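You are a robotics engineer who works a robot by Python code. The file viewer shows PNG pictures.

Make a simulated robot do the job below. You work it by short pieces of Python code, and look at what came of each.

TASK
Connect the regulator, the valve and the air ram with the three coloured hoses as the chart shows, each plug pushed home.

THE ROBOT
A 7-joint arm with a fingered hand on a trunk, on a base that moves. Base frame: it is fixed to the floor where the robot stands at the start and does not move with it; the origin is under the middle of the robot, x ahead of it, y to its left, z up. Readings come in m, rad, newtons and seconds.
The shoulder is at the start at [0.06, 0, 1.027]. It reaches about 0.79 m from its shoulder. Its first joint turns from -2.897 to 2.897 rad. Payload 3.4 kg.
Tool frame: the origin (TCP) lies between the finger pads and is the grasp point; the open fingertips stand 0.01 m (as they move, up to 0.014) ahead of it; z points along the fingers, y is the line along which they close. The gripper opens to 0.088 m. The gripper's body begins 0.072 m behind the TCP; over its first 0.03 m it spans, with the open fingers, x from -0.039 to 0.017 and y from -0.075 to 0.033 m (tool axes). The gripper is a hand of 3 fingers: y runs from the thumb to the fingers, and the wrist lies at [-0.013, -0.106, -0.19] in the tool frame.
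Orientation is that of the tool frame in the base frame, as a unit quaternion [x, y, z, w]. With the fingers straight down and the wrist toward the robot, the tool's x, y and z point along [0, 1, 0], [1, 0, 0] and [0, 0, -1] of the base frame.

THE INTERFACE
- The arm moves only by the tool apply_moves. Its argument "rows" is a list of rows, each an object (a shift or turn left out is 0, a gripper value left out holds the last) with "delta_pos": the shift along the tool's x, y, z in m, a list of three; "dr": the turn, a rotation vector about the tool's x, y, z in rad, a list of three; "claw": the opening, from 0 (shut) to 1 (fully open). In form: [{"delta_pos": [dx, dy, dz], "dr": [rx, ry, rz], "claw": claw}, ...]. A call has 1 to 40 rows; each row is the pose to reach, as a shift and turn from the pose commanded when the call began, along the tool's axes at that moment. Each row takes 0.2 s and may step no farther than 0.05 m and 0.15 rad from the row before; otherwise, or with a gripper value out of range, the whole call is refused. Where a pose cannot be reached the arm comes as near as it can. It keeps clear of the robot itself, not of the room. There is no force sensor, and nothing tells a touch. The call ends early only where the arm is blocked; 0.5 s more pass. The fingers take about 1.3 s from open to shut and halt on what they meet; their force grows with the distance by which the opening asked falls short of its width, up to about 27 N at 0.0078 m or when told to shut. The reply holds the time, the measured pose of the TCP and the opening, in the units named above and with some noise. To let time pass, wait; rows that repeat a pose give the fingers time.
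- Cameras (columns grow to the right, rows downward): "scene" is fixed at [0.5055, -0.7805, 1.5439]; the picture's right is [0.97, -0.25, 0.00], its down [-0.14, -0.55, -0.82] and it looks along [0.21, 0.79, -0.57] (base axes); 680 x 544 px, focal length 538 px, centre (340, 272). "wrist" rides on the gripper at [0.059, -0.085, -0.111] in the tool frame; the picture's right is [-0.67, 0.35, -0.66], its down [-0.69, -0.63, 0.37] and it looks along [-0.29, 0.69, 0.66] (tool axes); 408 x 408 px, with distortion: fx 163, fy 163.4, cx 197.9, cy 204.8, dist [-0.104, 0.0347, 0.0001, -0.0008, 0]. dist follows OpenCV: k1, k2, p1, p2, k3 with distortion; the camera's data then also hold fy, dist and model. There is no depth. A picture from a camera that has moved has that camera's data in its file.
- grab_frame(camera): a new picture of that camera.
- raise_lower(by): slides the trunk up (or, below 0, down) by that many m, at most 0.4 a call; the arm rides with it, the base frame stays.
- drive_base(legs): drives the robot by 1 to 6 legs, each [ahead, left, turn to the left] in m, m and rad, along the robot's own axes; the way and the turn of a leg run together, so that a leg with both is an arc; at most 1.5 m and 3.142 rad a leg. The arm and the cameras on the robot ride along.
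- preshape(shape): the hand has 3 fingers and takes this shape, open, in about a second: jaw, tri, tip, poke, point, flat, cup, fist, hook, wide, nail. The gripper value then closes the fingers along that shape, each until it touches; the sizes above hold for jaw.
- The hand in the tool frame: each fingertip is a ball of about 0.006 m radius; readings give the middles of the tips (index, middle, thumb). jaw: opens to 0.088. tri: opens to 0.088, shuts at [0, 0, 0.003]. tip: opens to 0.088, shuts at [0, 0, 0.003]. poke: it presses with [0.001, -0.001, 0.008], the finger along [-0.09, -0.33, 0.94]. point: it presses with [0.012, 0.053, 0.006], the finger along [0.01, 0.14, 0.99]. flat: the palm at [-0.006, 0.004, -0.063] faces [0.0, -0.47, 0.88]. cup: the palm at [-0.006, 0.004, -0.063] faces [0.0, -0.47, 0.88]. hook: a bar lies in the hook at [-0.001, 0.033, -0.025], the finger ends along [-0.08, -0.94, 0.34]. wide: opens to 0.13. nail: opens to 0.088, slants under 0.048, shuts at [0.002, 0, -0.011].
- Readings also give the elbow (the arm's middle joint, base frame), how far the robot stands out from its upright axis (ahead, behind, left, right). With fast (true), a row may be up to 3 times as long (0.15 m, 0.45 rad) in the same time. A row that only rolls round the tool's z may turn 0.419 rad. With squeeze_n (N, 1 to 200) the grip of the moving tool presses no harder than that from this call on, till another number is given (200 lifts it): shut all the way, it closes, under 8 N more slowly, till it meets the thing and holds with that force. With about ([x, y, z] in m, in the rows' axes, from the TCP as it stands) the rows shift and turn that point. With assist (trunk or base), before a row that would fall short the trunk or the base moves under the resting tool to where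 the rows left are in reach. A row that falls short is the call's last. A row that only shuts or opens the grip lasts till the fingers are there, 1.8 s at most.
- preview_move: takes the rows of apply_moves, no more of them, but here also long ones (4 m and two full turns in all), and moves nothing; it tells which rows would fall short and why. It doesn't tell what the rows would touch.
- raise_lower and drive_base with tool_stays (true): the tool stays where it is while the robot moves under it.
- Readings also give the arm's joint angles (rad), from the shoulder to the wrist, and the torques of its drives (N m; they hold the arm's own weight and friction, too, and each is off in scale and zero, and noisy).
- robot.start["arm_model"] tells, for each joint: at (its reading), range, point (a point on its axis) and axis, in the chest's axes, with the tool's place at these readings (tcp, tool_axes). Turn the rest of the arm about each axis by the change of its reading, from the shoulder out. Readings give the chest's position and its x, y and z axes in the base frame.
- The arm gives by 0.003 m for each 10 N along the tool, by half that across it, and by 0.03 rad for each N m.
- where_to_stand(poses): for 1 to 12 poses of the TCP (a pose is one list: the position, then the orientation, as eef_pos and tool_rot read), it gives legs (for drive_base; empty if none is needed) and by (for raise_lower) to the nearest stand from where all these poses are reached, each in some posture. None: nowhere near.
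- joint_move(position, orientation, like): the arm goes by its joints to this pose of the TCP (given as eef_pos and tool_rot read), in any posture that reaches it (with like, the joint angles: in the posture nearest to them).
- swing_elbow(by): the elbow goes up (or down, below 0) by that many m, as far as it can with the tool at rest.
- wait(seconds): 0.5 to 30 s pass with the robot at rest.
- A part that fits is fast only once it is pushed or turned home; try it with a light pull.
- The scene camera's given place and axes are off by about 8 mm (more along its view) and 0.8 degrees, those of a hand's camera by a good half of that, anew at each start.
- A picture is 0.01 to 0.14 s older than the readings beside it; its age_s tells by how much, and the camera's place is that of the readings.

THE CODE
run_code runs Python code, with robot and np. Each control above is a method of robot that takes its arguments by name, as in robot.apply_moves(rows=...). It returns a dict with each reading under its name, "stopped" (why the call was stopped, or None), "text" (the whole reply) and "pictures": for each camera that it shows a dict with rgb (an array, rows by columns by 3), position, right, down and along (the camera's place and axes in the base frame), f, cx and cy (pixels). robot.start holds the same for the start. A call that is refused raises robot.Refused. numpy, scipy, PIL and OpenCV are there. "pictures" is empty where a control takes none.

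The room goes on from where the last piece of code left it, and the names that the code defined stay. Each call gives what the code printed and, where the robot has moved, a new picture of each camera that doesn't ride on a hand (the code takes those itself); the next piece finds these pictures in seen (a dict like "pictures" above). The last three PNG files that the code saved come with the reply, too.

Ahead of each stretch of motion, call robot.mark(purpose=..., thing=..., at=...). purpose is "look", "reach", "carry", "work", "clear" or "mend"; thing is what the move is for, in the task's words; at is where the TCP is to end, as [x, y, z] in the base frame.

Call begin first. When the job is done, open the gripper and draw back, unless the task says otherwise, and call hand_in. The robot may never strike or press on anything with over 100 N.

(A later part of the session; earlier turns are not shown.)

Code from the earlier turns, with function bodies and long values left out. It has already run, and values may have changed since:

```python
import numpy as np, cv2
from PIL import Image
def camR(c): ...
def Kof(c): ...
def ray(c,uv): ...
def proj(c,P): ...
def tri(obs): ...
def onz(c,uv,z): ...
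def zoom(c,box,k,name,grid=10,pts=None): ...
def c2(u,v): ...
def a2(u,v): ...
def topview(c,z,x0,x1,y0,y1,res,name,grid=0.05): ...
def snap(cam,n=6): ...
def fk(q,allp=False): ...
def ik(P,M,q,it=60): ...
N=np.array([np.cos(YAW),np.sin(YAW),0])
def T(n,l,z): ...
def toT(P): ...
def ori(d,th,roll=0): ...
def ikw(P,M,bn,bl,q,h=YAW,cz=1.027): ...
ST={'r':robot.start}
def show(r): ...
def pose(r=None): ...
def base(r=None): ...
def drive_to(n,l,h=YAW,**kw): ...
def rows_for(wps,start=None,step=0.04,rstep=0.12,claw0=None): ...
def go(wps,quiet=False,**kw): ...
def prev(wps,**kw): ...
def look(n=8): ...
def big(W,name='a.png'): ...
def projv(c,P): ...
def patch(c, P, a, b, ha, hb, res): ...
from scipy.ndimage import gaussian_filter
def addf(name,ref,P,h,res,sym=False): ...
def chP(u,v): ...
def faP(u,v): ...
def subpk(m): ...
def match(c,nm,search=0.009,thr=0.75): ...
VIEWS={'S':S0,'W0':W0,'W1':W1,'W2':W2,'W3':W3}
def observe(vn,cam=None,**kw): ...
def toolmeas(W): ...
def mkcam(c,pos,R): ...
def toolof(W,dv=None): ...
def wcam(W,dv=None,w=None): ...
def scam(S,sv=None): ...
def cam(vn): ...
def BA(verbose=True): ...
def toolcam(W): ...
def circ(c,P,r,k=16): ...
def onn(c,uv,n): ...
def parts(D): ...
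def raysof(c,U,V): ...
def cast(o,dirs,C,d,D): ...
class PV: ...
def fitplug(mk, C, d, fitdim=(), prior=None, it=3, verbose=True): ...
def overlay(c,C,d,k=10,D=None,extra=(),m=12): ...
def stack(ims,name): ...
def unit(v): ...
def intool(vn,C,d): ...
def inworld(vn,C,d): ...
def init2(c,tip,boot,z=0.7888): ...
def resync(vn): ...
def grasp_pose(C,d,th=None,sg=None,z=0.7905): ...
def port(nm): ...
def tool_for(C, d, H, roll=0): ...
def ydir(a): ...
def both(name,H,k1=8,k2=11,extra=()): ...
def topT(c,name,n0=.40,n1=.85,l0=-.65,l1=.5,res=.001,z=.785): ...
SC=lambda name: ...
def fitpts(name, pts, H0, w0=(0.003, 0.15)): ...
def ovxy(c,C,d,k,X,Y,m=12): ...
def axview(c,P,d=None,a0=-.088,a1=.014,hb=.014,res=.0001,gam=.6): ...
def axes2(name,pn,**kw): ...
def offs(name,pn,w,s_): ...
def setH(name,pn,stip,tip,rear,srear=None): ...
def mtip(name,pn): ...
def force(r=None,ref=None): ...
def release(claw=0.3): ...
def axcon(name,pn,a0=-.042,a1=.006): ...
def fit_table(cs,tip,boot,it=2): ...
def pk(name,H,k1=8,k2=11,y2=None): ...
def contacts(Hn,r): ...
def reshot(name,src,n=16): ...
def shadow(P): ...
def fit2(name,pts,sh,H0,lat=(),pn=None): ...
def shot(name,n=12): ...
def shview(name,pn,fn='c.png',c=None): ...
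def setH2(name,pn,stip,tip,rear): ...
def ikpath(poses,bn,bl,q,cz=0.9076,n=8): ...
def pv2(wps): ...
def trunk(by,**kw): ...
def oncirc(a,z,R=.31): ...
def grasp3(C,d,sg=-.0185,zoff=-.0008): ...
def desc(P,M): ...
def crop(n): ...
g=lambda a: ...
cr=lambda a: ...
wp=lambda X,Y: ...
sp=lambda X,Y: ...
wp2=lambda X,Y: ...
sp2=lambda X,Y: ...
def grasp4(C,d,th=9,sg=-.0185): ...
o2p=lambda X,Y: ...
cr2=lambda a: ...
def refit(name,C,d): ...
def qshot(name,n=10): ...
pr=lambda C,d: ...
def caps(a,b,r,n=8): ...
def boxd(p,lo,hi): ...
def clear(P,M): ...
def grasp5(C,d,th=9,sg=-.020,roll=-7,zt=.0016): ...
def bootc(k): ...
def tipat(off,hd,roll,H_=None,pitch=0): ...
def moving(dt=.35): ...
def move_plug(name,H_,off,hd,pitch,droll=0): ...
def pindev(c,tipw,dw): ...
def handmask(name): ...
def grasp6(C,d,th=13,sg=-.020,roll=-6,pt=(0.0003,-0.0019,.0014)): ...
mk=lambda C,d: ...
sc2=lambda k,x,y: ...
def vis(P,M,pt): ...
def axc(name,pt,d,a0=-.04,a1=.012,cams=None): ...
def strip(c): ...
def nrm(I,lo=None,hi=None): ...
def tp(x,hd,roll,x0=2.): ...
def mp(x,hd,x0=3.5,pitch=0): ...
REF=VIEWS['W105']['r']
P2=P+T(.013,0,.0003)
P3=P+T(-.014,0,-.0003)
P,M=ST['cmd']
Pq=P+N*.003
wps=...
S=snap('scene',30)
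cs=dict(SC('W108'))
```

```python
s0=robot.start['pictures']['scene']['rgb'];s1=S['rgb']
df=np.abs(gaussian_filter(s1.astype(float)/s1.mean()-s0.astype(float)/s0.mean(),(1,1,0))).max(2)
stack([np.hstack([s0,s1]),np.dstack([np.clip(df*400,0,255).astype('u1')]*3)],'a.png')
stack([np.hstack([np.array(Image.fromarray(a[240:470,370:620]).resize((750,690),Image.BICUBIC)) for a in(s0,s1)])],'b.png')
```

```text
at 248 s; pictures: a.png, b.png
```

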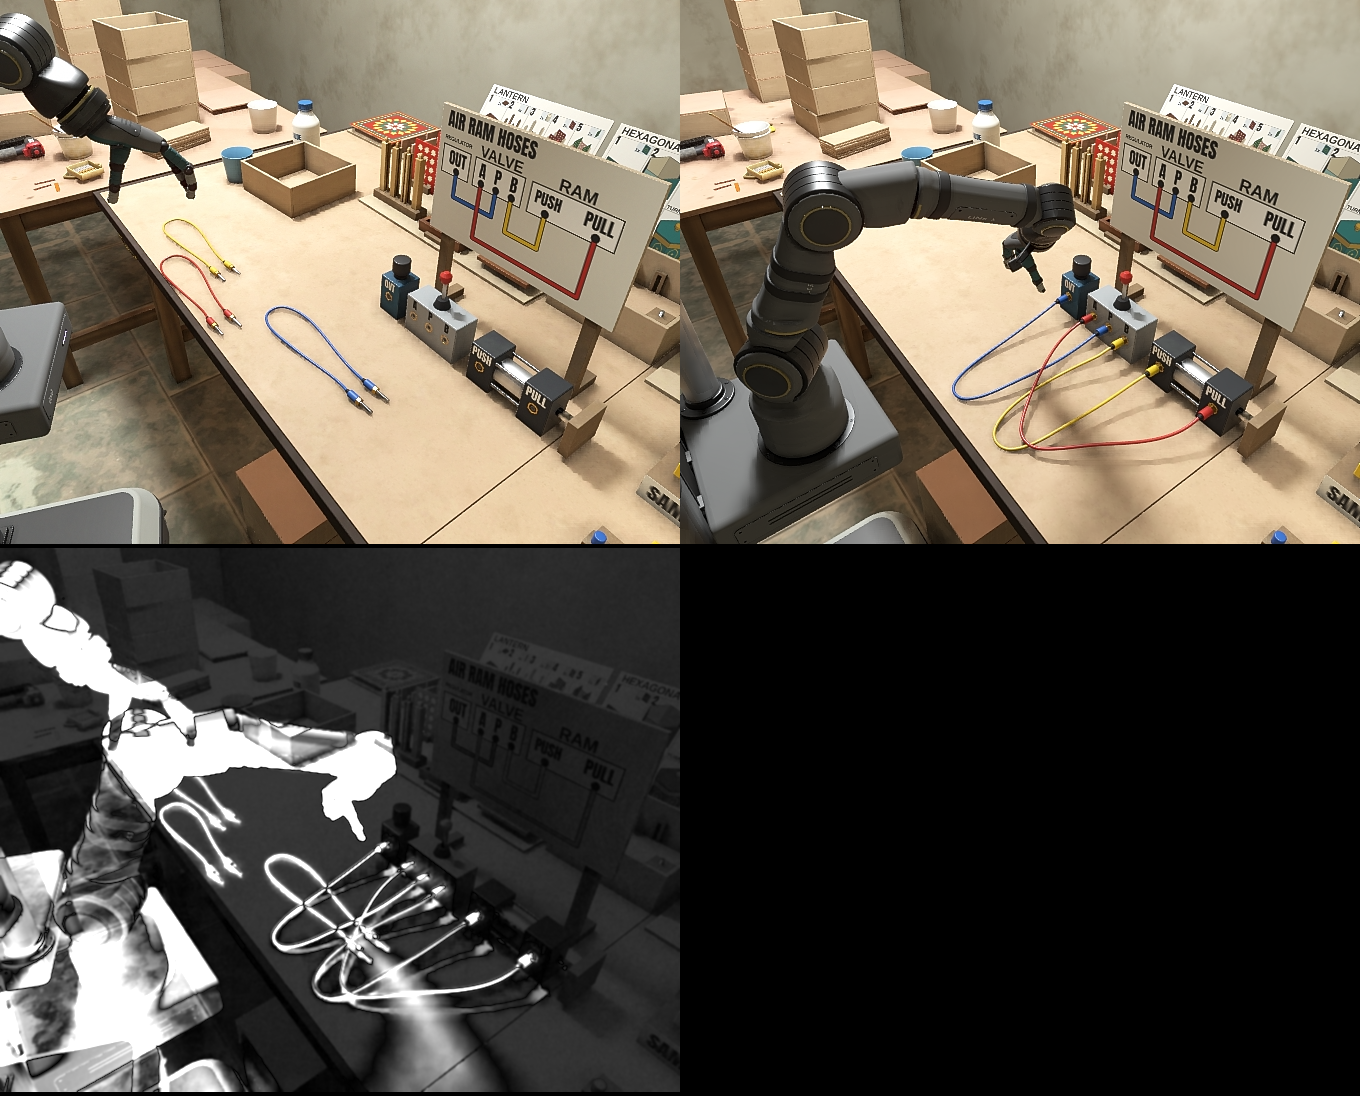

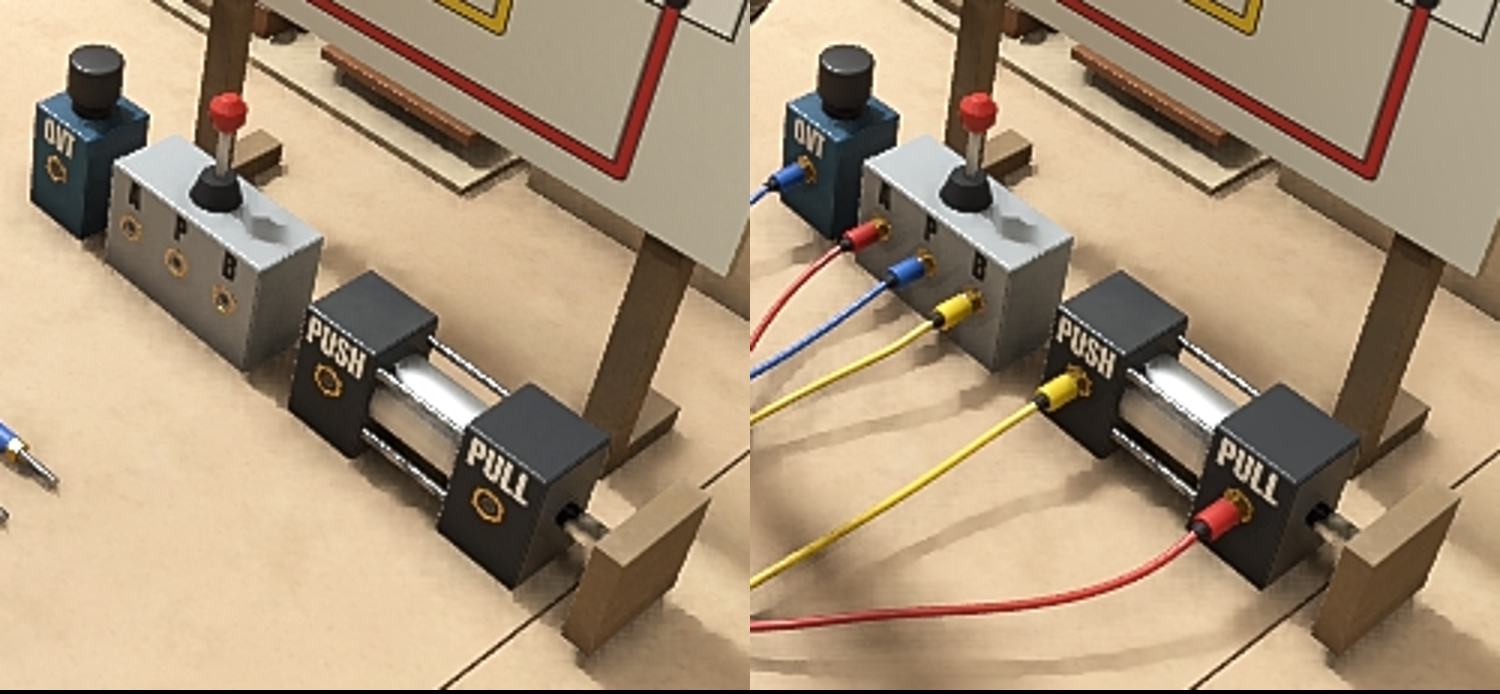

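Request:
hand_in()

```text
Handed in.
```

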